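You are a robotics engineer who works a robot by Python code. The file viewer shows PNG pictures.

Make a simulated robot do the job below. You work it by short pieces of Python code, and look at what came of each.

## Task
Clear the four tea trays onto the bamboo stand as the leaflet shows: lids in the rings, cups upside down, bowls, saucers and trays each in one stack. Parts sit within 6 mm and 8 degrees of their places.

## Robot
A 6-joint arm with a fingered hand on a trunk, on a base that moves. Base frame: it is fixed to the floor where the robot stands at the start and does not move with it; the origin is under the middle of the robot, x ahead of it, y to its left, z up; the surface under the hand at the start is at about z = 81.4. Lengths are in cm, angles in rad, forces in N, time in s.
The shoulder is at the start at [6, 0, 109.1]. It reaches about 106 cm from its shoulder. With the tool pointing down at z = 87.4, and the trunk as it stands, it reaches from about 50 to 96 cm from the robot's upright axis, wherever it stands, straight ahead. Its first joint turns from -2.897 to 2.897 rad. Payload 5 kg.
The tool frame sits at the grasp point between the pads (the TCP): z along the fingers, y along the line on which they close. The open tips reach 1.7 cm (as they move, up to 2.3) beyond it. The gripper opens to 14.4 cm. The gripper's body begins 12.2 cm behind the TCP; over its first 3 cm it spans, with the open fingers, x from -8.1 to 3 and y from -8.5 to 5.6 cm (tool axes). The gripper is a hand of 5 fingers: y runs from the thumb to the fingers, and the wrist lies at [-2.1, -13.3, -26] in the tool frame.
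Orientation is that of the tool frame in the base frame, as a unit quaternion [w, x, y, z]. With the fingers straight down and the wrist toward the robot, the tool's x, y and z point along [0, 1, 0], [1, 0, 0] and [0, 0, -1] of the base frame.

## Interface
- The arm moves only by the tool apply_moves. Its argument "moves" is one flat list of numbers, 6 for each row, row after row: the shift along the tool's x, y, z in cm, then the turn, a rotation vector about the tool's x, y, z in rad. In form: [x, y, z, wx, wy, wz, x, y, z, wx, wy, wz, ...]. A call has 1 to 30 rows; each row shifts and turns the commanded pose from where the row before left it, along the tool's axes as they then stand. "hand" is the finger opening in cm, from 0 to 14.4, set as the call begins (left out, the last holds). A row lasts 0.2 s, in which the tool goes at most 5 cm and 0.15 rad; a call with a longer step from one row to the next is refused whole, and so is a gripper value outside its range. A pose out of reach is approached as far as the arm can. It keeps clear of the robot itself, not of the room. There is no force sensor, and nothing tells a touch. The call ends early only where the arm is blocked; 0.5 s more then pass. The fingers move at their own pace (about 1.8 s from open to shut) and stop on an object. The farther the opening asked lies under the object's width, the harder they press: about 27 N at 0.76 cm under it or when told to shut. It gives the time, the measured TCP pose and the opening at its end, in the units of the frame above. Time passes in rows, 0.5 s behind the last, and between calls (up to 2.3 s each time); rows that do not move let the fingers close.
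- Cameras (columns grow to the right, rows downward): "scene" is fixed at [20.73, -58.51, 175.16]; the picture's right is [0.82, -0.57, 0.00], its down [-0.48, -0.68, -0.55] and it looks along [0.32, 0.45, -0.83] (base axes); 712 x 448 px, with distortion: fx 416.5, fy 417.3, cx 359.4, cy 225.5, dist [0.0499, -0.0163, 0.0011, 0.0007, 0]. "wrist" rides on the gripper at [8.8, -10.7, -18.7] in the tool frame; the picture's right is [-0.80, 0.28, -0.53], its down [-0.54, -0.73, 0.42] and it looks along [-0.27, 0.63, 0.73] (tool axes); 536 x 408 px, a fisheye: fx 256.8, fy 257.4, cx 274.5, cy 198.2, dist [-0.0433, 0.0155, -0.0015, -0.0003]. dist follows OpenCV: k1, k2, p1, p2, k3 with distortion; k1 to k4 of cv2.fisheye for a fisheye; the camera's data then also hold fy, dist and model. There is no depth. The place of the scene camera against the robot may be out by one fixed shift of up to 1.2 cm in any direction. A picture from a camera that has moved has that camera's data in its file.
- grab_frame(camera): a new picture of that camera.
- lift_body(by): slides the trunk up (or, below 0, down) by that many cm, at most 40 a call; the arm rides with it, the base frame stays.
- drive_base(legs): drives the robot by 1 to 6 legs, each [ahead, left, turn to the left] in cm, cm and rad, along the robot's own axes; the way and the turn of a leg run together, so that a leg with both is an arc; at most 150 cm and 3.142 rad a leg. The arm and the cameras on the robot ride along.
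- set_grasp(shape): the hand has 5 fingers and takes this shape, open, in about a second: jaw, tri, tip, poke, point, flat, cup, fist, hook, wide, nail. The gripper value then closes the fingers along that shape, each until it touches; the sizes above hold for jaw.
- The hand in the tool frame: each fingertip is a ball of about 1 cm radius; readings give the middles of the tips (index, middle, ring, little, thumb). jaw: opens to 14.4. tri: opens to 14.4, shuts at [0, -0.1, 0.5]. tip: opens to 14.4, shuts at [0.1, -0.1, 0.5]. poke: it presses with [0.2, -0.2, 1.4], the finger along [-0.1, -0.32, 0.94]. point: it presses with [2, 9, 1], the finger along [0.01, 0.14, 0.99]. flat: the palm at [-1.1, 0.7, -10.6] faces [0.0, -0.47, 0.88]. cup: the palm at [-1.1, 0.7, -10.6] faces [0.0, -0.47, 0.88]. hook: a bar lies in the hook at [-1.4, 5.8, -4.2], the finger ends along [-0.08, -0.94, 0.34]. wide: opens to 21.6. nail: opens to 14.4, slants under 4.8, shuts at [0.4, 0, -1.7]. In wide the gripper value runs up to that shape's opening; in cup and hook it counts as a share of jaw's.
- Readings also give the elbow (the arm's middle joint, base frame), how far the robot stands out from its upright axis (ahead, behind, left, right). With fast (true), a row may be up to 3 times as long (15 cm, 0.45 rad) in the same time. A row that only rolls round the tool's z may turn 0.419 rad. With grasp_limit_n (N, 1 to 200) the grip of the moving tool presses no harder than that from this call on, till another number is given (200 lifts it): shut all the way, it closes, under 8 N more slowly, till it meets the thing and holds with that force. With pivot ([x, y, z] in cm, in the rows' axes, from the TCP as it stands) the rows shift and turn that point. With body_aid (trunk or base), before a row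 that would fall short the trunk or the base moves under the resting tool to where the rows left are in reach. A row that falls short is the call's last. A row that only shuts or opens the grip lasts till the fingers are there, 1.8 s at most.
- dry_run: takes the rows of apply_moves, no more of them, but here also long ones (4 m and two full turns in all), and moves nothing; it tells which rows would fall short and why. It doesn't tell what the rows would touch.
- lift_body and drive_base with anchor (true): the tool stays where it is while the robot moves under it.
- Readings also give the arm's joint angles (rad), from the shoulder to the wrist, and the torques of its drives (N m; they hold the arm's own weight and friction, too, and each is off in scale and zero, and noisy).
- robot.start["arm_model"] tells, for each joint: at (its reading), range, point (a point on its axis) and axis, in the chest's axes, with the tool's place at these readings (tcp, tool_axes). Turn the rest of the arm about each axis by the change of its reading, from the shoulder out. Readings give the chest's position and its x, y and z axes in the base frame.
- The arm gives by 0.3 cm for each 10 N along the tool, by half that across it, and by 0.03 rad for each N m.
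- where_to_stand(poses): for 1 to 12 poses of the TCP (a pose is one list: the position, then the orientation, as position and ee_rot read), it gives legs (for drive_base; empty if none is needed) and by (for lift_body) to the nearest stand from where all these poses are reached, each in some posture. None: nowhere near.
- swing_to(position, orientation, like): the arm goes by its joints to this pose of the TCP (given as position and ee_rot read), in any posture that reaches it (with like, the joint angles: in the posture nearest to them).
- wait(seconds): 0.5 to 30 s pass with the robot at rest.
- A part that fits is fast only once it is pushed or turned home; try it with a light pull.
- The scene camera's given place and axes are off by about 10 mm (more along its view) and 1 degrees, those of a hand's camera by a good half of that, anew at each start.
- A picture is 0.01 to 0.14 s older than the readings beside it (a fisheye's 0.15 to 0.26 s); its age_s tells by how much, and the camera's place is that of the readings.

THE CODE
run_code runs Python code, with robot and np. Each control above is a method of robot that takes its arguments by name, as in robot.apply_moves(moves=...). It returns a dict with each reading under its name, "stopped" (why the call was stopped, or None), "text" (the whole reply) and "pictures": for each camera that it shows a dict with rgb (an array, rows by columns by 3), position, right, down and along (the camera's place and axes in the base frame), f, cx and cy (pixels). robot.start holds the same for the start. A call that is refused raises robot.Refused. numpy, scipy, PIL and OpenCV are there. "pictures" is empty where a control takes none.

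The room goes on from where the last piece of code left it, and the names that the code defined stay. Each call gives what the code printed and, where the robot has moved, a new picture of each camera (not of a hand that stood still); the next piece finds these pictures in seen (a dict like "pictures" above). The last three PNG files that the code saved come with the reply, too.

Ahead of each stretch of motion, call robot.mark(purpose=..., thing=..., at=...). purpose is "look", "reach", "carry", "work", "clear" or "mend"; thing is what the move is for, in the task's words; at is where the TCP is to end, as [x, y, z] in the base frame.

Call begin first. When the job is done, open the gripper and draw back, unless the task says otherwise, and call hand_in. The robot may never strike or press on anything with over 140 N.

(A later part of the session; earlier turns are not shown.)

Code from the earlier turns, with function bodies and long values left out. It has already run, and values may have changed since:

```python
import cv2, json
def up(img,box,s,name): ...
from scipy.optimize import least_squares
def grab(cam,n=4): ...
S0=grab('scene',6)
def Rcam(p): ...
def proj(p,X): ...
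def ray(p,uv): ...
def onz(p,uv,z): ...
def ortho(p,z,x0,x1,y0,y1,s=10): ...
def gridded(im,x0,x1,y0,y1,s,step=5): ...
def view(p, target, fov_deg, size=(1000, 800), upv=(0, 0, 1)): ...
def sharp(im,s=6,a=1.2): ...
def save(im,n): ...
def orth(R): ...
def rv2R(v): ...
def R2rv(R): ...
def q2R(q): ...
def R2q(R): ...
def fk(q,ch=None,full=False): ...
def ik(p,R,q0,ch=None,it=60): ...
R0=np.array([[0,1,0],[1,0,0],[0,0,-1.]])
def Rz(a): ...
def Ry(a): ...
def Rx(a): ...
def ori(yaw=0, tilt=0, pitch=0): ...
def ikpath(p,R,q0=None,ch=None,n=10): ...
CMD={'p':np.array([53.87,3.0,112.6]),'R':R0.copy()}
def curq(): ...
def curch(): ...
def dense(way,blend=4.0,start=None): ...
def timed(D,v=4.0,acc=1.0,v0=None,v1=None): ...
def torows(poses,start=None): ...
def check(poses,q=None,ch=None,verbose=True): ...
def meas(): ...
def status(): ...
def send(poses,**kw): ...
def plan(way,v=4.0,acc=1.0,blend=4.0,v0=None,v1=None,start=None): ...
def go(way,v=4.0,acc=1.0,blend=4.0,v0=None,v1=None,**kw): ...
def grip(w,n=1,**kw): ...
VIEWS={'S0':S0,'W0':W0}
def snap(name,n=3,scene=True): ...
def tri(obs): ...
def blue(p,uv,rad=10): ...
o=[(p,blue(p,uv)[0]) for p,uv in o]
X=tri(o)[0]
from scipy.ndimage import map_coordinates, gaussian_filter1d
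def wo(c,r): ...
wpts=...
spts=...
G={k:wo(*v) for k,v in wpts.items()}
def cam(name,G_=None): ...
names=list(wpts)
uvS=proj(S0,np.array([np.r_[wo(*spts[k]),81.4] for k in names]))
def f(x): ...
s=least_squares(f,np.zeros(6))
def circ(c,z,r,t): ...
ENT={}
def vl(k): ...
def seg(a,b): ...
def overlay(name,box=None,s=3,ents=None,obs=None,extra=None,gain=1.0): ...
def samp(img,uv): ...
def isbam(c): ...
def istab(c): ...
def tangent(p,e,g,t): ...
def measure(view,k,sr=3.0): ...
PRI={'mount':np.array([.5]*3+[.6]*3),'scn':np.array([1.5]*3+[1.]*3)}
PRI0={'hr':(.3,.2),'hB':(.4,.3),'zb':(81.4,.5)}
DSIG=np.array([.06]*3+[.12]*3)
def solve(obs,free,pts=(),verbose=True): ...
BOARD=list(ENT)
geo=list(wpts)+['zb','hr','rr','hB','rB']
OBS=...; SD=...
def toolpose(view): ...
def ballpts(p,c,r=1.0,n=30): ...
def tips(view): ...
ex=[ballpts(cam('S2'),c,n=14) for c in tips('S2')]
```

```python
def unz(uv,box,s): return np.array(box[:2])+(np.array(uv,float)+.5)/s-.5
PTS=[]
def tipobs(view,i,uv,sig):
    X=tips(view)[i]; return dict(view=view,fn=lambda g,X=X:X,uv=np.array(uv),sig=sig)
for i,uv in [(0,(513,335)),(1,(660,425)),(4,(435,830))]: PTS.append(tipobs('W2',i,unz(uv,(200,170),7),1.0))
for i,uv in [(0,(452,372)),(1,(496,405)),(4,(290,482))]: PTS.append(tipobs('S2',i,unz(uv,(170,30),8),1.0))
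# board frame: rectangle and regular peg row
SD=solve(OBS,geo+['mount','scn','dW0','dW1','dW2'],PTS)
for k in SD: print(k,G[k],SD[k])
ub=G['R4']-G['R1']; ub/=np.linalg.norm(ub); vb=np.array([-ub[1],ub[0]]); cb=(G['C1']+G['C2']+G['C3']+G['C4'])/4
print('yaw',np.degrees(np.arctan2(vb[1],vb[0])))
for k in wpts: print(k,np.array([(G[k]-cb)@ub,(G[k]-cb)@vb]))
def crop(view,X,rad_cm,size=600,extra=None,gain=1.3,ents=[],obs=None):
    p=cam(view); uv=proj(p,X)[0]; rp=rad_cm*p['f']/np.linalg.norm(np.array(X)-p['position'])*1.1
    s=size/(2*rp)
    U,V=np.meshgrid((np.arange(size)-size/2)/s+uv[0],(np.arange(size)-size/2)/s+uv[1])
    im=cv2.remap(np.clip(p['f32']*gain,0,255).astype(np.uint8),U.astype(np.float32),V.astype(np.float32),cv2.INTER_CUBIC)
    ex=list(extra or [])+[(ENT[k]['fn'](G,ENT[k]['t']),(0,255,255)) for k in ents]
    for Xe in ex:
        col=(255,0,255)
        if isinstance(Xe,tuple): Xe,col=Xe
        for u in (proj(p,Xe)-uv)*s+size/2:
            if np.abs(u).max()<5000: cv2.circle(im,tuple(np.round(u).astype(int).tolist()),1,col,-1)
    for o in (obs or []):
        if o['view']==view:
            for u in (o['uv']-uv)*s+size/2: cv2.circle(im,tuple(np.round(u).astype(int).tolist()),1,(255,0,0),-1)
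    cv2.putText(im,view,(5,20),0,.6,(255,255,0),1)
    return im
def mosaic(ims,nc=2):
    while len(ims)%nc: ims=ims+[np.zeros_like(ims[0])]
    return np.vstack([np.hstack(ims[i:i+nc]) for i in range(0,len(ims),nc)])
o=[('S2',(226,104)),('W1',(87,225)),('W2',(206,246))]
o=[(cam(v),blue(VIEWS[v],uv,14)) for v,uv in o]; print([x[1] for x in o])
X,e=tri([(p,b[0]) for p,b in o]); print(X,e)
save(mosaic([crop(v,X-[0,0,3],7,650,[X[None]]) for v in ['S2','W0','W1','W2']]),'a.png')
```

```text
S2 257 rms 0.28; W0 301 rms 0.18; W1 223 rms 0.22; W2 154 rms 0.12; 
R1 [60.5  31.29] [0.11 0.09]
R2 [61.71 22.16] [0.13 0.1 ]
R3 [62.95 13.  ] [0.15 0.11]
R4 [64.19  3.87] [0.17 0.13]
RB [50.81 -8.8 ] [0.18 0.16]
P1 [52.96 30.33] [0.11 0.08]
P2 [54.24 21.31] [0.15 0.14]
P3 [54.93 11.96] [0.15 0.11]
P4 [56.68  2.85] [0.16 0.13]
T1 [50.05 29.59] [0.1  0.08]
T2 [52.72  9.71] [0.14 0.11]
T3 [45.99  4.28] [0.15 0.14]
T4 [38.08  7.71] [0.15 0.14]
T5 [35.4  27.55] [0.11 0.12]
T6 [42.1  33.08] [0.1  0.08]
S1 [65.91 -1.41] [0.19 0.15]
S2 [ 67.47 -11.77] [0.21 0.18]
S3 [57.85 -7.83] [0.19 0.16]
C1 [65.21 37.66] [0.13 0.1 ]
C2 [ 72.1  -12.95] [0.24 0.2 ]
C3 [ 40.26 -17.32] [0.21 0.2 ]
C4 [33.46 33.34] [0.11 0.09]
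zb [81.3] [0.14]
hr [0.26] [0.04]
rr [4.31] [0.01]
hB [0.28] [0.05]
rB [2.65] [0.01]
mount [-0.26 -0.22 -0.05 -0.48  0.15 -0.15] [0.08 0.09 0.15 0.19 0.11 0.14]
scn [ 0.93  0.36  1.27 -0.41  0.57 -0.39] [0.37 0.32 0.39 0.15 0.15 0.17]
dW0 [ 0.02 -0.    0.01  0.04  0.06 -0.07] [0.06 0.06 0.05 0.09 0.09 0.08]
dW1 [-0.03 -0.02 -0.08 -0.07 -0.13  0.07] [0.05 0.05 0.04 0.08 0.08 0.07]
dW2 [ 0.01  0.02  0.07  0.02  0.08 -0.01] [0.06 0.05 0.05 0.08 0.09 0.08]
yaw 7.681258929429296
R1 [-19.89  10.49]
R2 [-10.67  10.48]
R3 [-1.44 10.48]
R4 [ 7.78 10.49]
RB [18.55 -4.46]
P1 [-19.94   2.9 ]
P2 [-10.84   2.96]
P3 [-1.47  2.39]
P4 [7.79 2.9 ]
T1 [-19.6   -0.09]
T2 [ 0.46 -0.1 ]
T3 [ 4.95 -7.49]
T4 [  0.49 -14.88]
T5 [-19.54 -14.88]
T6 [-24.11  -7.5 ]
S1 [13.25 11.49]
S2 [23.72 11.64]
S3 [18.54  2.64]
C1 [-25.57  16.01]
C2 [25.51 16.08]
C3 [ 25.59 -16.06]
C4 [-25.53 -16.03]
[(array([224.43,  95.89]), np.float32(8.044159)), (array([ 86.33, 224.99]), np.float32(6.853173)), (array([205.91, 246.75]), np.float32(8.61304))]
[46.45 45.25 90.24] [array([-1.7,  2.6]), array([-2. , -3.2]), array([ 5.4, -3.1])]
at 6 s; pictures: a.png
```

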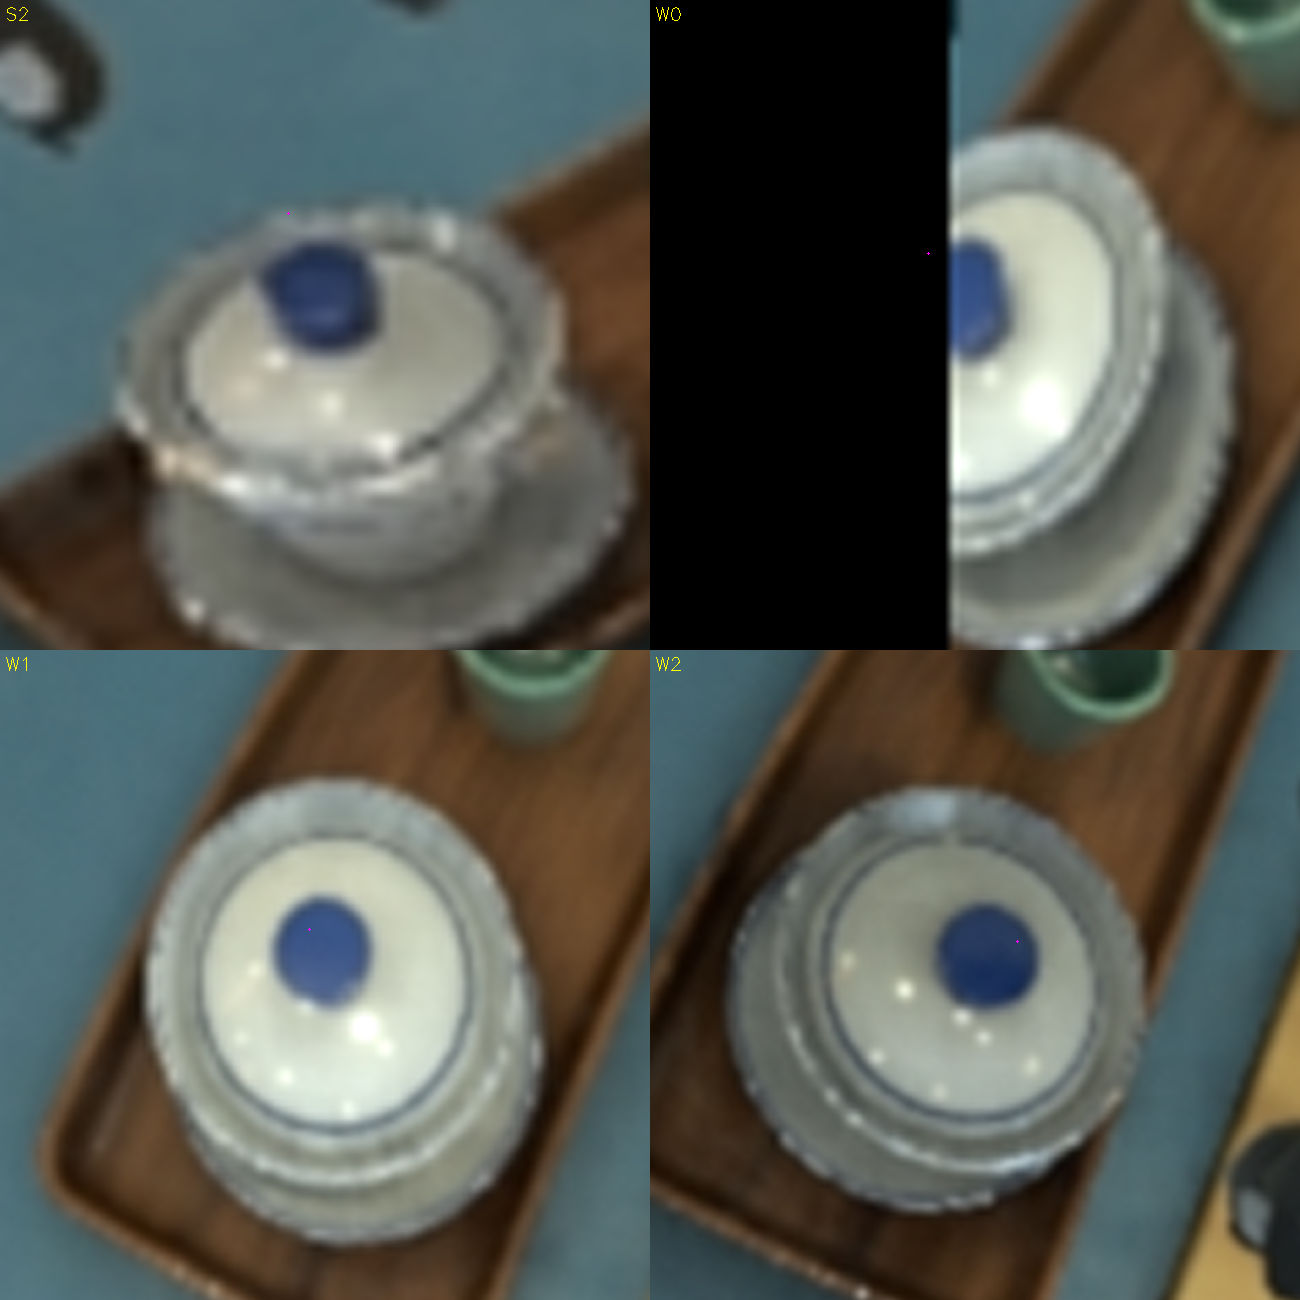

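```python
def blue(p,uv,rad=10):
    im=p['f32']; u,v=int(uv[0]),int(uv[1])
    x0,y0=max(0,u-rad),max(0,v-rad)
    c=im[y0:v+rad+1,x0:u+rad+1]; m=(c[...,2]-c[...,1])
    w=np.clip((m-0.35*m.max())/(0.25*m.max()),0,1)
    Y,X=np.mgrid[:c.shape[0],:c.shape[1]]
    return np.array([x0+(w*X).sum()/w.sum(),y0+(w*Y).sum()/w.sum()]),np.sqrt(w.sum()/np.pi)
o=[('S2',(226,104)),('W1',(87,225)),('W2',(206,246))]
o=[(cam(v),blue(VIEWS[v],uv,14)) for v,uv in o]; print([x[1] for x in o])
X,e=tri([(p,b[0]) for p,b in o]); print(X,e,[b[1]*np.linalg.norm(X-p['position'])/p['f'] for p,b in o])
def measure2(view,k,mode,sr=2.0,thr=4,feat=None,sig=.35,mask=None):
    # mode: 'dark','bright' thin lines; 'out-' feature falls going outward; 'out+' rises
    p=cam(view); e=ENT[k]; img=p['f32']; H,W=img.shape[:2]
    X,uv,nr=tangent(p,e,G,e['t']); cen=uv.mean(0); T=[];U=[];N=[]
    for i in range(len(uv)):
        if not(5<uv[i,0]<W-6 and 5<uv[i,1]<H-6): continue
        if view[0]=='W' and np.hypot(uv[i,0]-p['cx'],uv[i,1]-p['cy'])>262: continue
        if mask is not None and not mask(X[i],uv[i],p): continue
        n=nr[i]*np.sign((uv[i]-cen)@nr[i]); s=np.arange(-sr-5,sr+5.01,.125); c=samp(img,uv[i]+s[:,None]*n)
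        I=c.mean(1) if feat is None else feat(c)
        if mode in('dark','bright'): g=gaussian_filter1d(I,7,order=2,truncate=6)*64*(1 if mode=='dark' else -1)
        else: g=gaussian_filter1d(I,5,order=1)*8*(1 if mode=='out+' else -1)
        m=np.abs(s)<=sr; j=np.where(m)[0][np.argmax(g[m])]
        if abs(s[j])>sr-.2 or g[j]<thr: continue
        T.append(e['t'][i]);U.append(uv[i]+s[j]*n);N.append(n)
    if len(T)<3: return None
    return dict(view=view,ent=k,t=np.array(T),uv=np.array(U),n=np.array(N),sig=sig)
TT=np.linspace(0,2*np.pi,48,endpoint=False)
def addcirc(name,cen,zk,rk):
    ENT[name]=dict(fn=lambda g,t:circ(g[cen],g[zk][0],g[rk][0],t),t=TT,kind='c')
G['gL']=X[:2].copy(); G['zl']=np.array([X[2]-1.9]); G['rl']=np.array([3.15]); addcirc('gL_line','gL','zl','rl')
ents=['gL_line']
for sr in (3,2,1.5):
    ob=[o for v in ['S2','W0','W1','W2'] for o in [measure2(v,'gL_line','dark',sr,3,feat=lambda c:c[:,0])] if o]
    SD=solve(ob,['gL','zl','rl']); print(G['gL'],G['zl'],G['rl'],SD)
ex=[(circ(G['gL'],X[2]+.4,1.08,TT),(255,255,0)),(circ(G['gL'],G['zl'][0]+.2,4.65,TT),(255,0,255)),(circ(G['gL'],82.7,5.2,TT),(0,255,0))]
save(mosaic([crop(v,X-[0,0,3],7,650,ex,ents=ents,obs=ob) for v in ['S2','W0','W1','W2']]),'a.png')
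```

```text
[(array([225.02, 104.36]), np.float32(3.5068984)), (array([ 86.29, 225.02]), np.float32(6.8591423)), (array([205.89, 246.76]), np.float32(8.656751))]
[46.65 45.36 87.99] [array([ 0.2, -0.2]), array([0. , 0.5]), array([-0.3, -0. ])] [np.float64(1.1555458646237295), np.float64(1.075475954961264), np.float64(1.1027283532347538)]
S2 47 rms 0.41; W0 13 rms 0.19; W1 47 rms 0.12; W2 30 rms 0.14; 
[46.68 45.37] [86.21] [3.5] {'gL': array([0.01, 0.01]), 'zl': array([0.02]), 'rl': array([0.01])}
S2 48 rms 0.43; W0 14 rms 0.19; W1 48 rms 0.13; W2 47 rms 0.21; 
[46.69 45.36] [86.24] [3.5] {'gL': array([0.01, 0.01]), 'zl': array([0.02]), 'rl': array([0.01])}
S2 47 rms 0.39; W0 14 rms 0.19; W1 48 rms 0.13; W2 47 rms 0.21; 
[46.68 45.36] [86.25] [3.51] {'gL': array([0.01, 0.01]), 'zl': array([0.02]), 'rl': array([0.01])}
at 6 s; pictures: a.png
```

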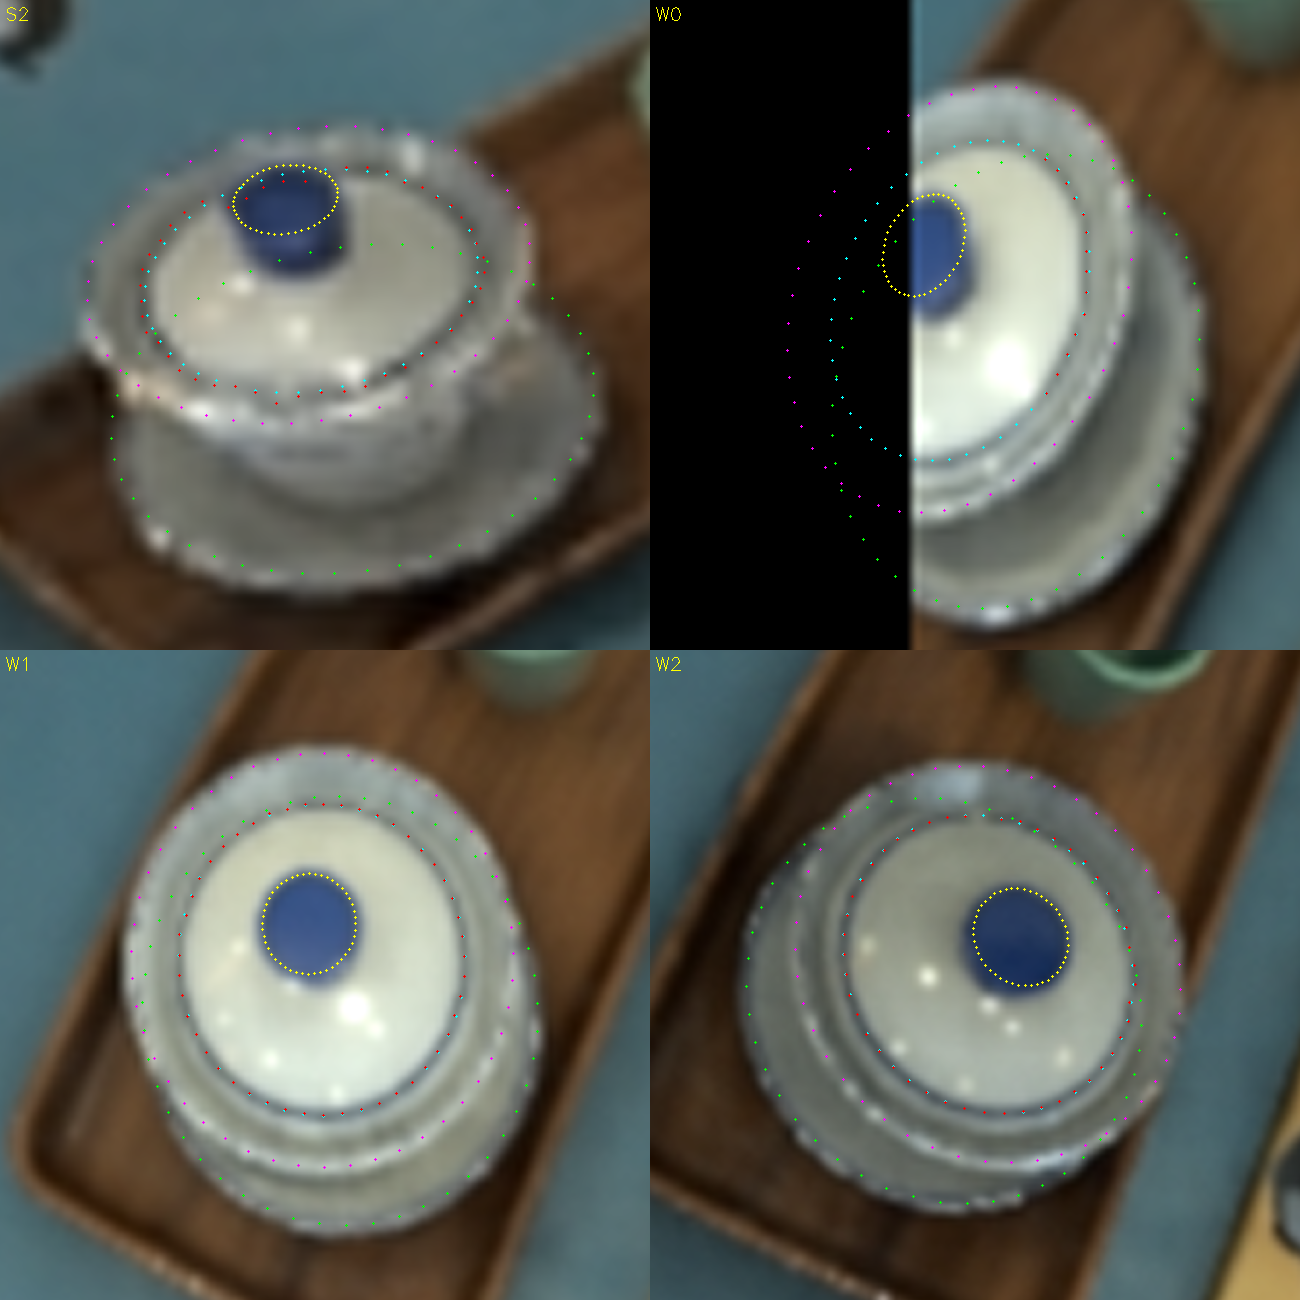

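```python
Rg=ori(8)
pg=np.r_[G['gL'],88.6]-Rg[:,1]*0.15
robot.mark(purpose='reach',thing='lid',at=pg.tolist())
go([(pg+[0,0,5.0],Rg),(pg+[0,0,2.5],Rg)],v=3,hand=4.4)
snap('3')
def tipov(v): return [(ballpts(cam(v),c,n=24),(255,255,0)) for c in tips(v)[[0,1,4]]]
save(mosaic([crop(v,np.r_[G['gL'],88],7,650,tipov(v),ents=['gL_line'],gain=1.6) for v in ['S3','W3']]),'a.png')
```

```text
rows 6 err 0.000 min|q5| 0.70 dq [0.01 0.06 0.03 0.03 0.02 0.06] margin [1.88 1.6  0.58 1.77 2.06 1.63] qend [-0.98  0.36  1.93 -1.1   0.7   1.37]
t 7.9 pos [46.45 45.42 91.2 ] err [-0.09  0.08  0.1 ] roterr deg [-0.09  0.08 -0.13] open 4.27 stopped None ch [0.09, 0.22, 109.06]
  tips [[1.26, 3.15, 0.63], [-1.32, 3.21, 0.61], [-3.48, -0.93, -7.79], [-5.1, -1.23, -8.81], [-0.02, -3.32, 0.5]] q [-0.984, 0.351, 0.0, 1.927, -1.094, 0.705, 1.368] tau [1.27, -21.76, -0.64, -9.69, -1.09, -0.78, 0.0]
at 8 s; pictures: scene, wrist, a.png
```

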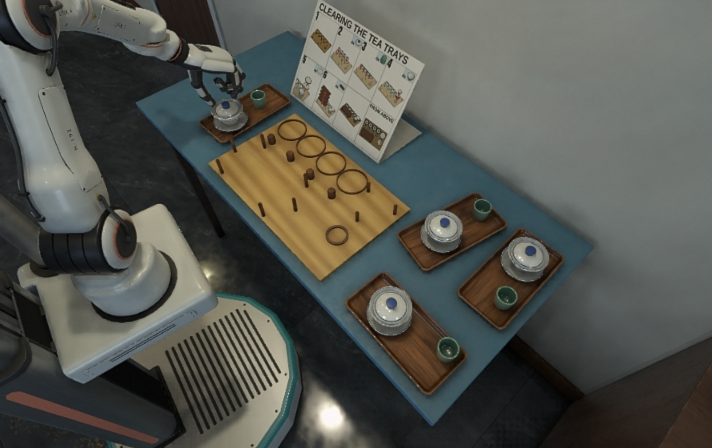

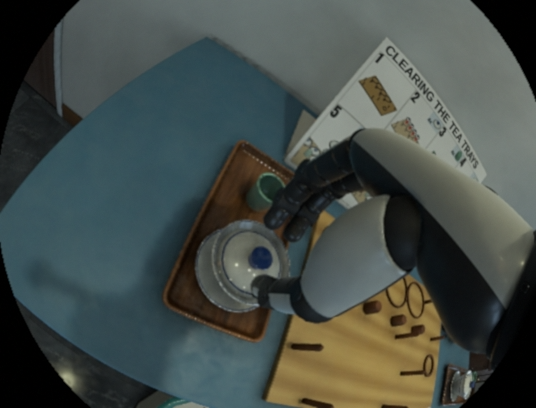

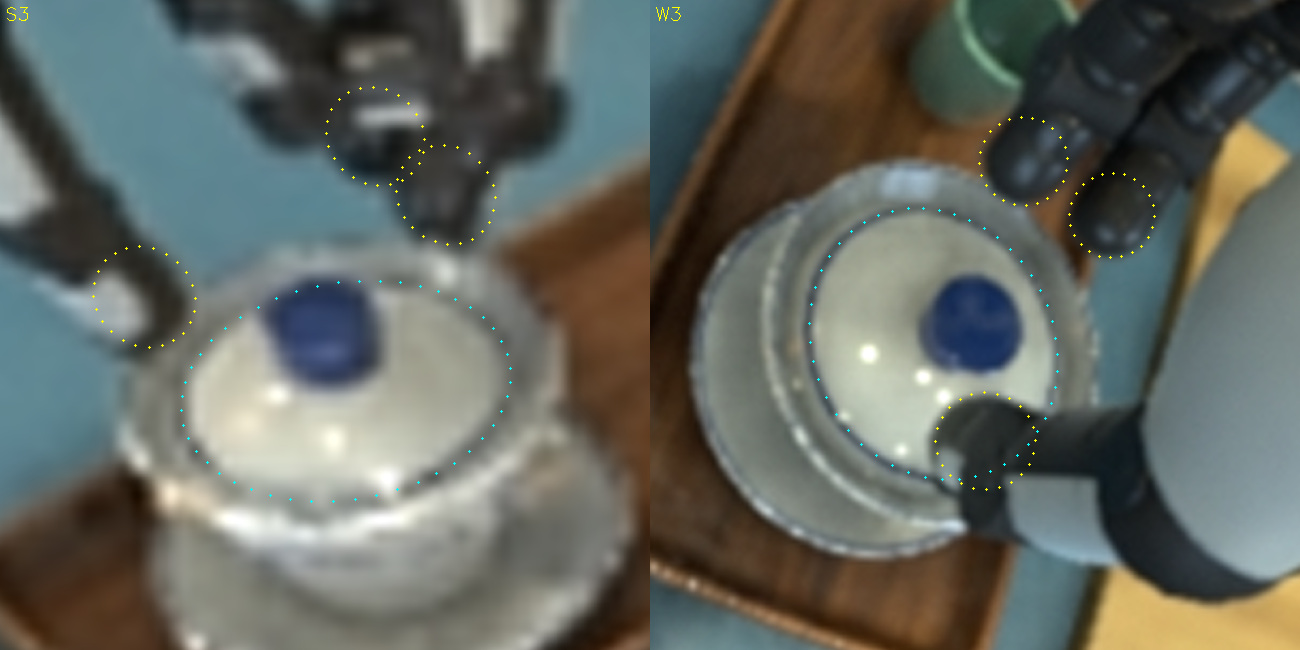

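```python
def err(): return meas()[0]-CMD['p']
e=err()
go([(pg-e*0.8+[0,0,-0.03],Rg)],v=2,acc=.7)
grip(0.0,1,grasp_limit_n=10)
snap('4')
save(mosaic([crop(v,np.r_[G['gL'],88],7,650,tipov(v),ents=['gL_line'],gain=1.6) for v in ['S4','W4']]),'a.png')
```

```text
rows 4 err 0.000 min|q5| 0.66 dq [0.   0.02 0.   0.02 0.01 0.03] margin [1.88 1.66 0.63 1.71 2.16 1.54] qend [-0.98  0.4   1.94 -1.16  0.66  1.47]
t 9.0 pos [46.42 45.26 88.6 ] err [-0.18 -0.02  0.11] roterr deg [-0.09  0.08 -0.13] open 4.27 stopped None ch [0.09, 0.23, 109.06]
  tips [[1.26, 3.15, 0.63], [-1.32, 3.21, 0.61], [-3.48, -0.93, -7.79], [-5.1, -1.23, -8.81], [-0.02, -3.32, 0.5]] q [-0.981, 0.394, 0.0, 1.939, -1.152, 0.663, 1.463] tau [1.49, -21.66, -1.15, -9.11, -0.96, -0.52, -0.09]
t 10.5 pos [46.5  45.28 88.61] err [-0.1   0.    0.12] roterr deg [-0.16 -0.01 -0.13] open 1.52 stopped None ch [0.07, 0.21, 109.06]
  tips [[1.31, 1.77, 0.61], [-1.18, 1.7, 0.64], [-3.45, -1.07, -8.09], [-5.07, -1.05, -9.0], [0.0, -1.97, 0.45]] q [-0.983, 0.394, 0.0, 1.939, -1.154, 0.665, 1.463] tau [0.95, -20.2, -0.18, -9.12, -0.94, -0.43, -0.13]
at 11 s; pictures: scene, wrist, a.png
```

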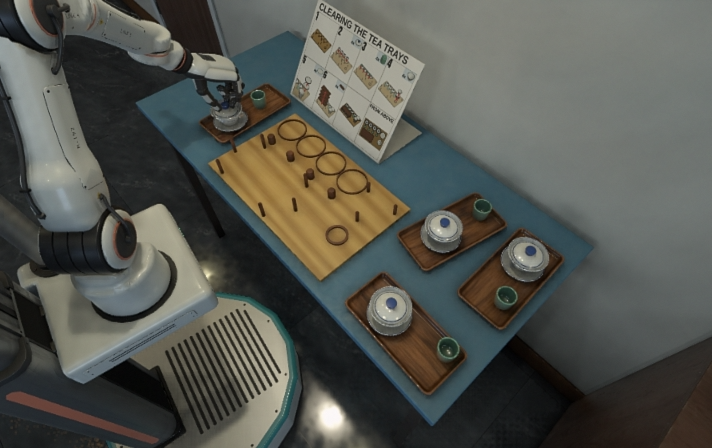

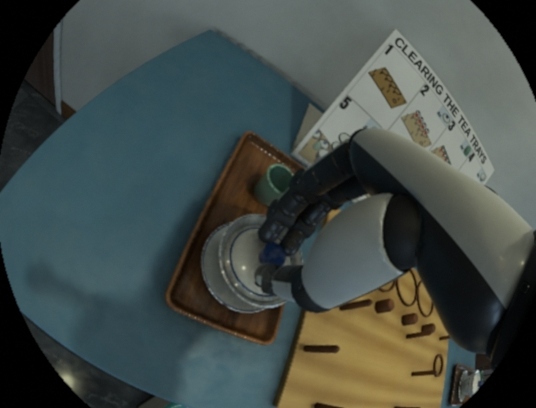

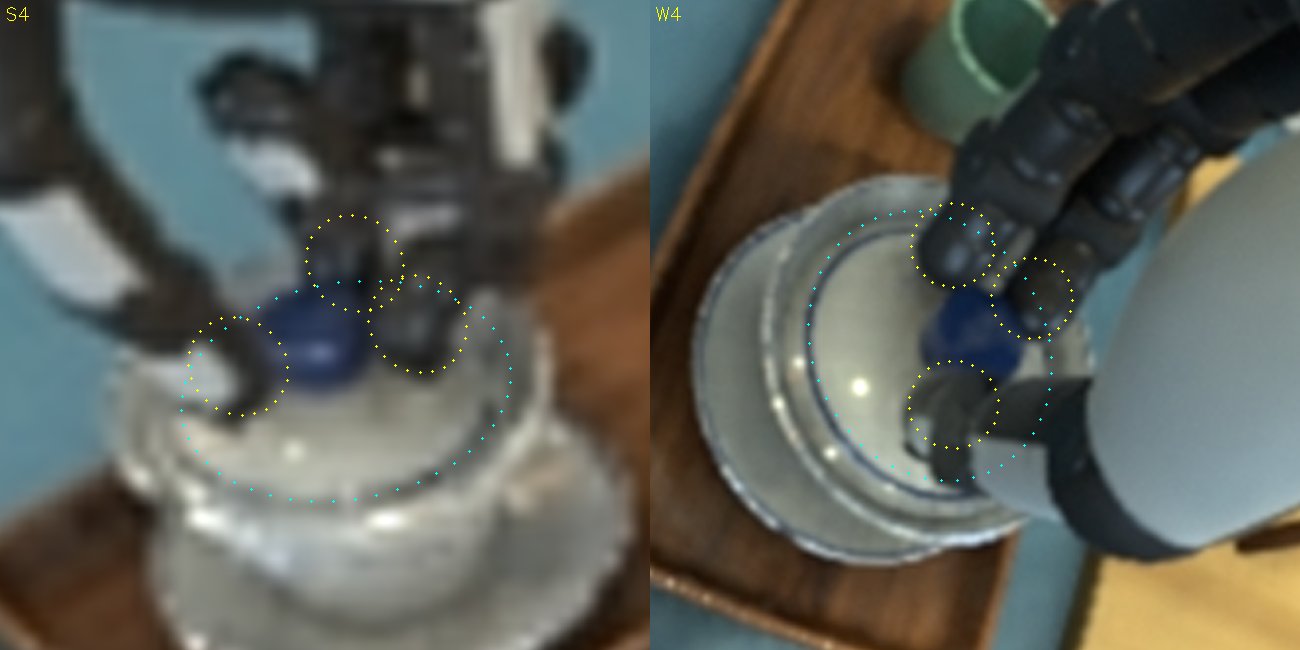

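```python
Rp=ori(-3)
pp=np.r_[G['R1'],84.0]-Rp[:,1]*0.0
robot.mark(purpose='carry',thing='lid',at=pp.tolist())
go([(CMD['p']+[0,0,5.5],Rg),(pp+[0,0,9],Rp),(pp+[0,0,2.2],Rp)],v=3.5,acc=.8,blend=3.5)
snap('5')
save(mosaic([crop(v,np.r_[G['R1'],84],8,650,tipov(v),ents=['R1','R2'],gain=1.6) for v in ['S5','W5']]),'a.png')
```

```text
rows 13 err 0.000 min|q5| 0.52 dq [0.06 0.04 0.01 0.06 0.04 0.08] margin [1.88 1.6  0.63 1.68 2.14 1.54] qend [-0.63  0.46  1.91 -1.18  0.52  1.44]
t 14.3 pos [60.32 31.22 86.33] err [-0.18 -0.07  0.13] roterr deg [-0.25 -0.07  0.08] open 1.47 stopped None ch [0.04, 0.18, 109.12]
  tips [[1.24, 1.58, 0.52], [-1.29, 1.68, 0.54], [-3.55, -0.69, -9.29], [-5.23, -0.86, -9.99], [0.0, -1.97, 0.45]] q [-0.63, 0.454, 0.0, 1.918, -1.187, 0.525, 1.442] tau [0.92, -23.15, -1.46, -9.7, -0.87, -0.69, -0.07]
at 14 s; pictures: scene, wrist, a.png
```

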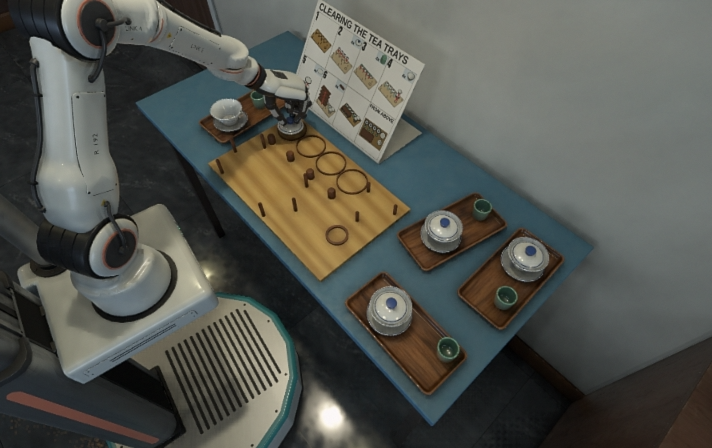

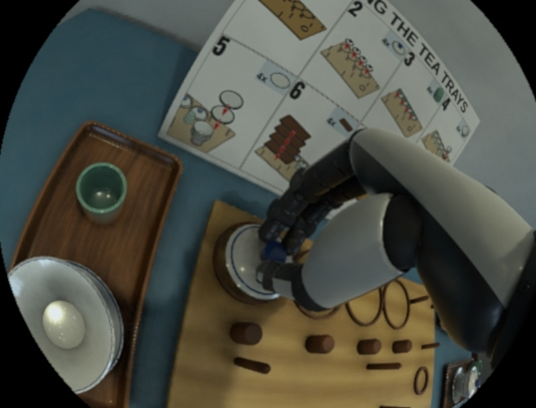

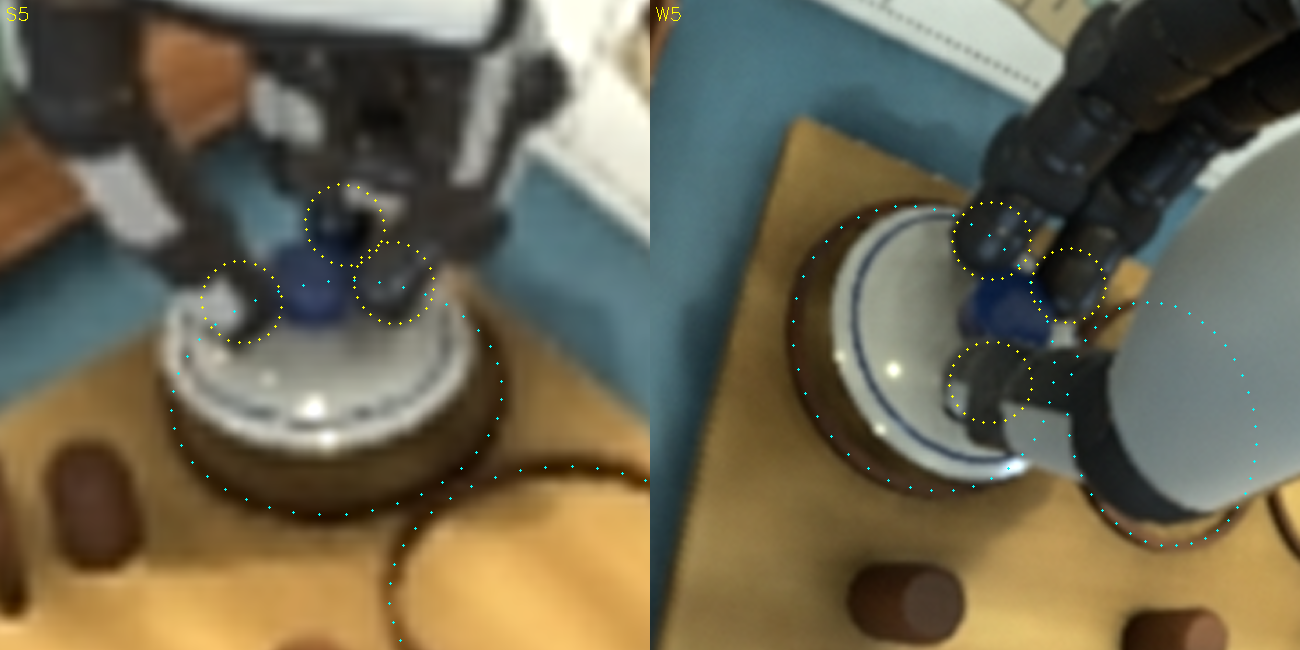

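```python
def addviews(vs,ents=None,srs=(3,2)):
    global OBS
    for sr in srs:
        OBS=[o for o in OBS if o['view'] not in vs]
        new=[o for v in vs for k in (ents or BOARD) for o in [measure(v,k,sr)] if o]
        OBS+=new
        solve(new,['d'+v for v in vs if v[0]=='W'],verbose=sr==srs[-1])
    for v in vs: print(v,G.get('d'+v))
def fullBA():
    ws=sorted(set(o['view'] for o in OBS if o['view'][0]=='W'))
    SD=solve(OBS,geo+['mount','scn']+['d'+v for v in ws],PTS)
    for k in ['mount','scn','zb','R1','R4','RB']: print(k,G[k],SD[k])
    print({v:G['d'+v].round(2).tolist() for v in ws})
addviews(['W3','W4','W5']); fullBA()
def tcirc(k,rk,dz=0):
    def fn(g,t):
        c=g[k]; r=g[rk][0] if isinstance(rk,str) else rk
        R=rv2R([np.radians(c[3]),np.radians(c[4]),0])
        return c[:3]+np.c_[r*np.cos(t),r*np.sin(t),np.full(len(t),dz)]@R.T
    return fn
def notfinger(view):
    tp=tips(view); pt,Rt=toolpose(view)
    def m(X,uv,p):
        c=samp(p['f32'],uv[None]+np.array([[0,0],[3,0],[-3,0],[0,3],[0,-3]]))
        return c.mean(1).max()>75
    return m
def fitlid(n,init,show=True):
    k='lid'+n; G[k]=np.r_[init,0,0]; ENT[k]=dict(fn=tcirc(k,'rl'),t=np.linspace(0,2*np.pi,72,endpoint=False),kind='c')
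    pt,Rt=toolpose('W'+n)
    def mW(X,uv,p):
        d=Rt.T@(X-G[k][:3]); a=np.degrees(np.arctan2(d[1],d[0])); return -115<a<50
    def mS(X,uv,p):
        d=(X-G[k][:3])[:2]; c=(p['position']-X)[:2]; return d@c/np.linalg.norm(d)/np.linalg.norm(c)>-.05
    for sr in (4,2.5,1.5):
        ob=[o for o in [measure2('W'+n,k,'dark',sr,3,feat=lambda c:c[:,0],mask=mW),measure2('S'+n,k,'dark',min(sr,1.5),3,feat=lambda c:c[:,0],mask=mS,sig=.5)] if o]
        SD=solve(ob,[k],verbose=sr==1.5)
    print(k,G[k],SD[k],'in tool',Rt.T@(G[k][:3]-pt))
    if show: save(mosaic([crop(v,G[k][:3],7,650,tipov(v),ents=[k,'R1','R2','R3','R4'],obs=ob,gain=1.6) for v in ['S'+n,'W'+n]]),'a.png')
    return G[k]
fitlid('4',meas()[0]*0+np.r_[G['gL'],86.25]-[.3,0,0],False)
fitlid('5',meas()[0]+[0,0,-2.35])
```

```text
W3 130 rms 0.31; W4 116 rms 0.33; W5 126 rms 0.25; 
W3 [ 0.03  0.05 -0.06  0.05  0.02  0.06]
W4 [-0.02 -0.01 -0.01  0.1  -0.01  0.16]
W5 [-0.01 -0.    0.03  0.04  0.03  0.04]
S2 257 rms 0.29; W0 301 rms 0.19; W1 223 rms 0.22; W2 154 rms 0.11; W3 130 rms 0.29; W4 116 rms 0.28; W5 126 rms 0.17; 
mount [-0.27 -0.2  -0.04 -0.45  0.17 -0.08] [0.07 0.07 0.14 0.13 0.08 0.11]
scn [ 0.88  0.3   1.33 -0.44  0.58 -0.34] [0.32 0.3  0.3  0.14 0.13 0.14]
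zb [81.34] [0.13]
R1 [60.49 31.29] [0.1  0.08]
R4 [64.16  3.9 ] [0.13 0.11]
RB [50.79 -8.75] [0.15 0.12]
{'W0': [0.02, 0.01, 0.02, 0.01, 0.03, -0.09], 'W1': [-0.03, -0.02, -0.08, -0.09, -0.14, 0.03], 'W2': [0.01, 0.01, 0.08, -0.02, 0.08, -0.05], 'W3': [0.03, 0.03, -0.05, 0.02, 0.03, 0.01], 'W4': [-0.01, -0.01, 0.02, 0.06, 0.0, 0.11], 'W5': [-0.01, -0.01, 0.01, 0.01, 0.01, -0.02]}
S4 34 rms 0.32; W4 33 rms 0.10; 
lid4 [46.31 45.2  86.22 -1.46  3.9 ] [0.03 0.02 0.04 0.66 0.91] in tool [-0.05 -0.2   2.39]
S5 29 rms 0.33; W5 33 rms 0.09; 
lid5 [60.23 31.26 84.06 -2.39  4.43] [0.03 0.02 0.04 0.77 0.86] in tool [ 0.04 -0.1   2.27]
at 14 s; pictures: a.png
```

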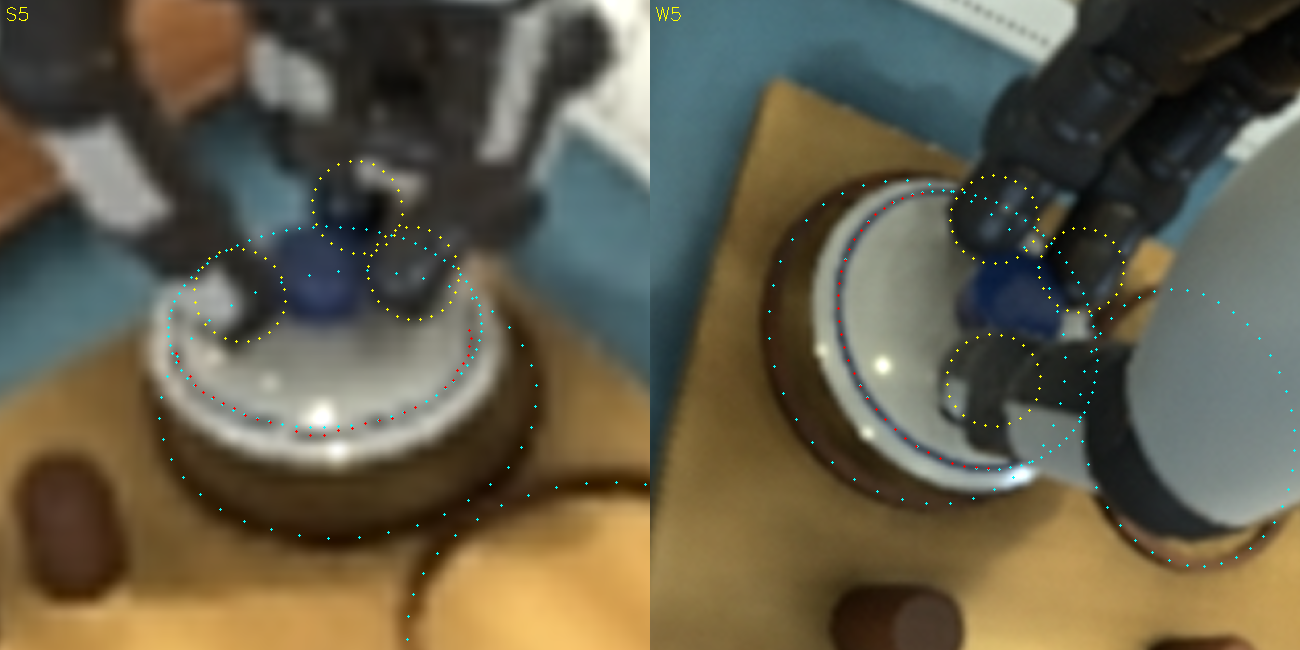

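```python
def place_pose(objp,objtilt_deg,target,frac=1.0):
    # commanded pose that brings the held object's point to target and levels it
    dR=rv2R(-np.radians(np.r_[objtilt_deg[:2],0])*frac)
    pm,Rm=meas(); e=pm-CMD['p']
    return np.array(target)+dR@(pm-objp)-e, dR@CMD['R']
L=G['lid5']
p1,R1=place_pose(L[:3],L[3:],np.r_[G['R1'],81.88],.85)
print(p1)
go([(p1+[0,0,1.0],R1),(p1,R1)],v=1.2,acc=.4,blend=.5)
snap('6')
addviews(['W6'])
fitlid('6',np.r_[G['R1'],81.9])
```

```text
[60.61 31.24 84.02]
rows 6 err 0.000 min|q5| 0.47 dq [0.   0.01 0.02 0.11 0.02 0.12] margin [2.23 1.57 0.59 1.34 2.34 1.17] qend [-0.63  0.49  1.97 -1.52  0.47  1.84]
t 15.7 pos [60.42 31.25 84.35] err [-0.19  0.01  0.33] roterr deg [-0.12 -0.1   0.32] open 1.47 stopped None ch [-0.0, 0.18, 109.14]
  tips [[1.12, 1.63, 0.6], [-1.28, 1.56, 0.55], [-3.55, -0.63, -9.31], [-5.19, -0.85, -10.12], [0.0, -1.97, 0.45]] q [-0.632, 0.476, 0.0, 1.981, -1.513, 0.468, 1.827] tau [1.47, -20.25, -0.56, -8.11, -0.51, 0.62, -0.19]
W6 119 rms 0.20; 
W6 [-0.06  0.05 -0.01 -0.18 -0.18  0.06]
S6 14 rms 0.31; W6 33 rms 0.10; 
lid6 [60.46 31.26 82.09 -0.54  0.59] [0.04 0.02 0.05 0.82 0.93] in tool [-0.07 -0.1   2.26]
at 16 s; pictures: scene, wrist, a.png
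```

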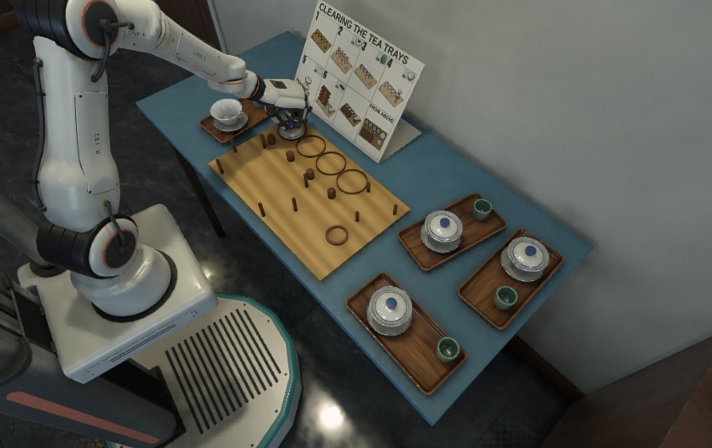

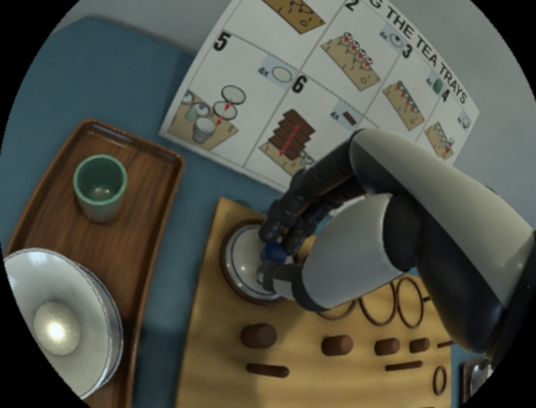

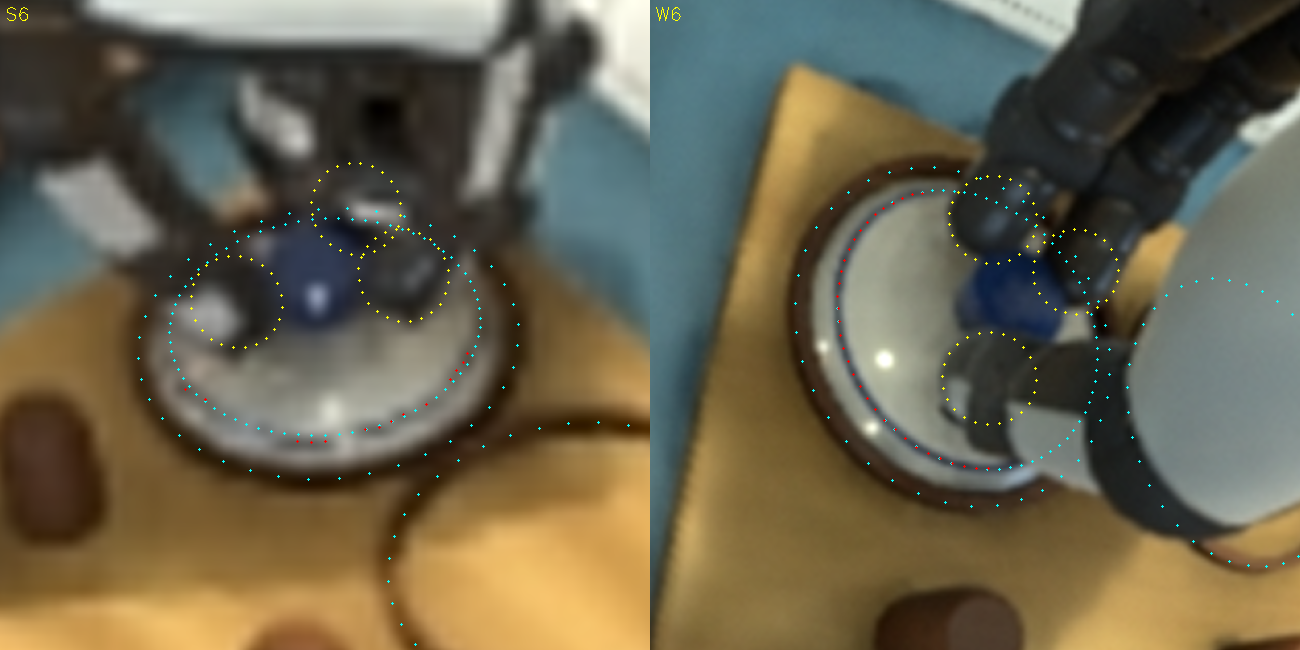

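```python
for k,uv in dict(gA=(391,303),gB=(444,222),gC=(531,251)).items():
    b=blue(VIEWS['S2'],uv,8)[0]; G[k]=onz(cam('S2'),b,88.0)[0][:2]; print(k,G[k])
    addcirc(k+'_line',k,'zl','rl')
    for sr in (2,1.5):
        ob=[measure2('S2',k+'_line','dark',sr,3,feat=lambda c:c[:,0])]
        solve(ob,[k],verbose=False)
    print(k,G[k])
save(mosaic([crop('S2',np.r_[G[k],86],7,450,[(circ(G[k],88.45,1.1,TT),(255,255,0)),(circ(G[k],86.45,4.7,TT),(255,0,255)),(circ(G[k],82.7,5.25,TT),(0,255,0))],ents=[k+'_line']) for k in ['gA','gB','gC']],3),'a.png')
def azim(p): return np.degrees(np.arctan2(p[1],p[0]-6))
for k in ['gA','gB','gC']:
    for off in (-40,-30,-20,-10,0):
      for pitch in (0,4):
        q,e,sv=ikpath(np.r_[G[k],88.6],ori(azim(G[k])+off,0,pitch),curq()); q2,e2,_=ikpath(np.r_[G[k],94],ori(azim(G[k])+off,0,pitch),q); print(k,off,pitch,q,round(e,3),round(e2,3))
print(R2rv(R0.T@Rz(3)@CMD['R']))
```

```text
gA [ 48.98 -33.62]
gA [ 48.93 -33.64]
gB [ 72.82 -24.25]
gB [ 72.85 -24.19]
gC [ 84.11 -41.82]
gC [ 84.18 -41.76]
gA -40 0 [ 0.51  0.26  2.14 -1.23  0.63  1.59] 0.0 0.0
gA -40 4 [ 0.54  0.27  2.1  -1.06  0.63  1.4 ] 0.0 0.0
gA -30 0 [ 0.55  0.23  2.18 -1.25  0.47  1.51] 0.0 0.0
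gA -30 4 [ 0.58  0.25  2.13 -1.01  0.48  1.25] 0.0 0.0
gA -20 0 [ 0.6   0.21  2.21 -1.21  0.31  1.37] 0.0 0.0
gA -20 4 [ 0.62  0.23  2.15 -0.87  0.35  1.01] 0.0 0.0
gA -10 0 [ 0.66  0.2   2.22 -0.97  0.15  1.03] 0.0 0.0
gA -10 4 [ 0.67  0.23  2.16 -0.53  0.24  0.54] 0.0 0.0
gA 0 0 [ 0.72  0.21  2.21  0.37  0.09 -0.46] 0.0 0.0
gA 0 4 [ 0.72  0.23  2.15  0.09  0.21 -0.24] 0.0 0.0
gB -40 0 [ 0.23  0.64  1.56 -1.01  0.75  1.21] 0.0 0.0
gB -40 4 [ 0.25  0.66  1.5  -0.87  0.79  1.05] 0.0 0.0
gB -30 0 [ 0.26  0.6   1.61 -0.93  0.59  1.07] 0.0 0.0
gB -30 4 [ 0.28  0.63  1.54 -0.77  0.65  0.87] 0.0 0.0
gB -20 0 [ 0.3   0.59  1.64 -0.77  0.45  0.83] 0.0 0.0
gB -20 4 [ 0.32  0.62  1.56 -0.61  0.54  0.61] 0.0 0.0
gB -10 0 [ 0.34  0.58  1.65 -0.46  0.34  0.42] 0.0 0.0
gB -10 4 [ 0.35  0.61  1.57 -0.36  0.46  0.25] 0.0 0.0
gB 0 0 [ 0.38  0.58  1.64  0.    0.32 -0.19] 0.0 0.0
gB 0 4 [ 0.38  0.62  1.56 -0.06  0.45 -0.19] 0.0 0.0
gC -40 0 [ 0.4   1.33  0.32 -0.85  1.25  0.59] 0.061 0.046
gC -40 4 [ 0.42  1.31  0.33 -0.78  1.29  0.53] 0.076 0.092
gC -30 0 [ 0.43  1.26  0.44 -0.72  1.08  0.46] 0.0 0.002
gC -30 4 [ 0.44  1.31  0.33 -0.67  1.2   0.35] 0.045 0.061
gC -20 0 [ 0.46  1.19  0.57 -0.57  0.93  0.29] 0.0 0.0
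gC -20 4 [ 0.47  1.38  0.2  -0.56  1.21  0.11] 0.261 0.046
gC -10 0 [ 0.49  1.17  0.61 -0.38  0.85  0.04] 0.0 0.0
gC -10 4 [ 0.49  1.24  0.45 -0.39  1.02 -0.05] 0.013 0.036
gC 0 0 [ 0.52  1.18  0.58 -0.2   0.85 -0.26] 0.0 0.0
gC 0 4 [ 0.52  1.52  0.03 -0.34  1.29 -0.39] 0.019 0.042
[-0.06  0.04  0.  ]
at 16 s; pictures: a.png
```

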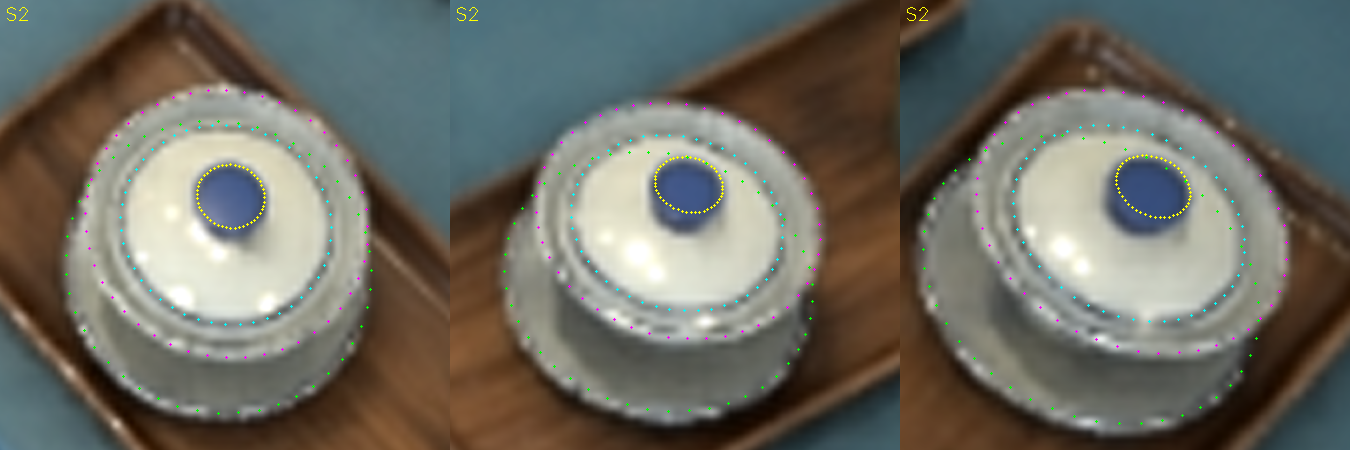

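```python
def release(w,way,v=3.5,acc=1.0,**kw):
    poses=[(CMD['p'].copy(),CMD['R'].copy())]+plan(way,v,acc,v0=.6)
    Q,e,dq,marg=check(poses); assert e<.01 and dq.max()<.35
    return send(poses,hand=w,**kw)
robot.mark(purpose='clear',thing='lid',at=(CMD['p']+[0,-2,8]).tolist())
release(4.2,[(CMD['p']+[0,0,4],None),(CMD['p']+[-.5,-3,8.5],ori(-8,0,-1))])
snap('7')
Rg=ori(azim(G['gA'])-27,0,-2.5)
pg=np.r_[G['gA'],88.6]
robot.mark(purpose='reach',thing='lid',at=pg.tolist())
go([((58,-5,96),ori(-40,0,-1)),(pg+[0,0,8],Rg),(pg+[0,0,2.6],Rg)],v=4.5,acc=1.1,blend=8)
snap('8')
save(mosaic([crop('W7',np.r_[G['R1'],82],7,450,ents=['R1']),crop('S8',np.r_[G['R1'],82],7,450,ents=['R1'])]+[crop(v,np.r_[G['gA'],88],7,450,tipov(v),ents=['gA_line'],gain=1.6) for v in ['S8','W8']]),'a.png')
```

```text
rows 8 err 0.000 min|q5| 0.47 dq [0.01 0.04 0.01 0.11 0.06 0.14] margin [2.23 1.57 0.58 1.34 2.22 1.17] qend [-0.61  0.32  1.94 -1.09  0.64  1.31]
t 18.7 pos [59.93 28.38 92.65] err [-0.18  0.14  0.13] roterr deg [0.32 0.08 0.14] open 4.13 stopped None ch [0.02, 0.17, 109.12]
  tips [[1.24, 3.08, 0.61], [-1.33, 3.04, 0.54], [-3.49, -1.0, -7.74], [-5.11, -1.19, -8.68], [-0.02, -3.2, 0.53]] q [-0.609, 0.309, 0.0, 1.95, -1.079, 0.639, 1.302] tau [0.43, -19.19, -0.59, -10.28, -0.98, -0.74, -0.17]
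rows 19 err 0.000 min|q5| 0.46 dq [0.09 0.05 0.05 0.09 0.05 0.12] margin [2.25 1.47 0.32 1.59 2.2  1.52] qend [ 0.55  0.17  2.21 -1.27  0.46  1.48]
t 23.3 pos [ 48.76 -33.67  91.43] err [-0.17 -0.03  0.23] roterr deg [ 0.18 -0.11  0.15] open 4.13 stopped None ch [0.04, 0.01, 109.15]
  tips [[1.24, 3.08, 0.61], [-1.33, 3.04, 0.54], [-3.49, -1.0, -7.74], [-5.11, -1.19, -8.68], [-0.02, -3.2, 0.53]] q [0.557, 0.152, 0.0, 2.215, -1.251, 0.449, 1.463] tau [0.98, -16.79, -0.5, -9.83, -0.76, -0.43, -0.02]
at 23 s; pictures: scene, wrist, a.png
```

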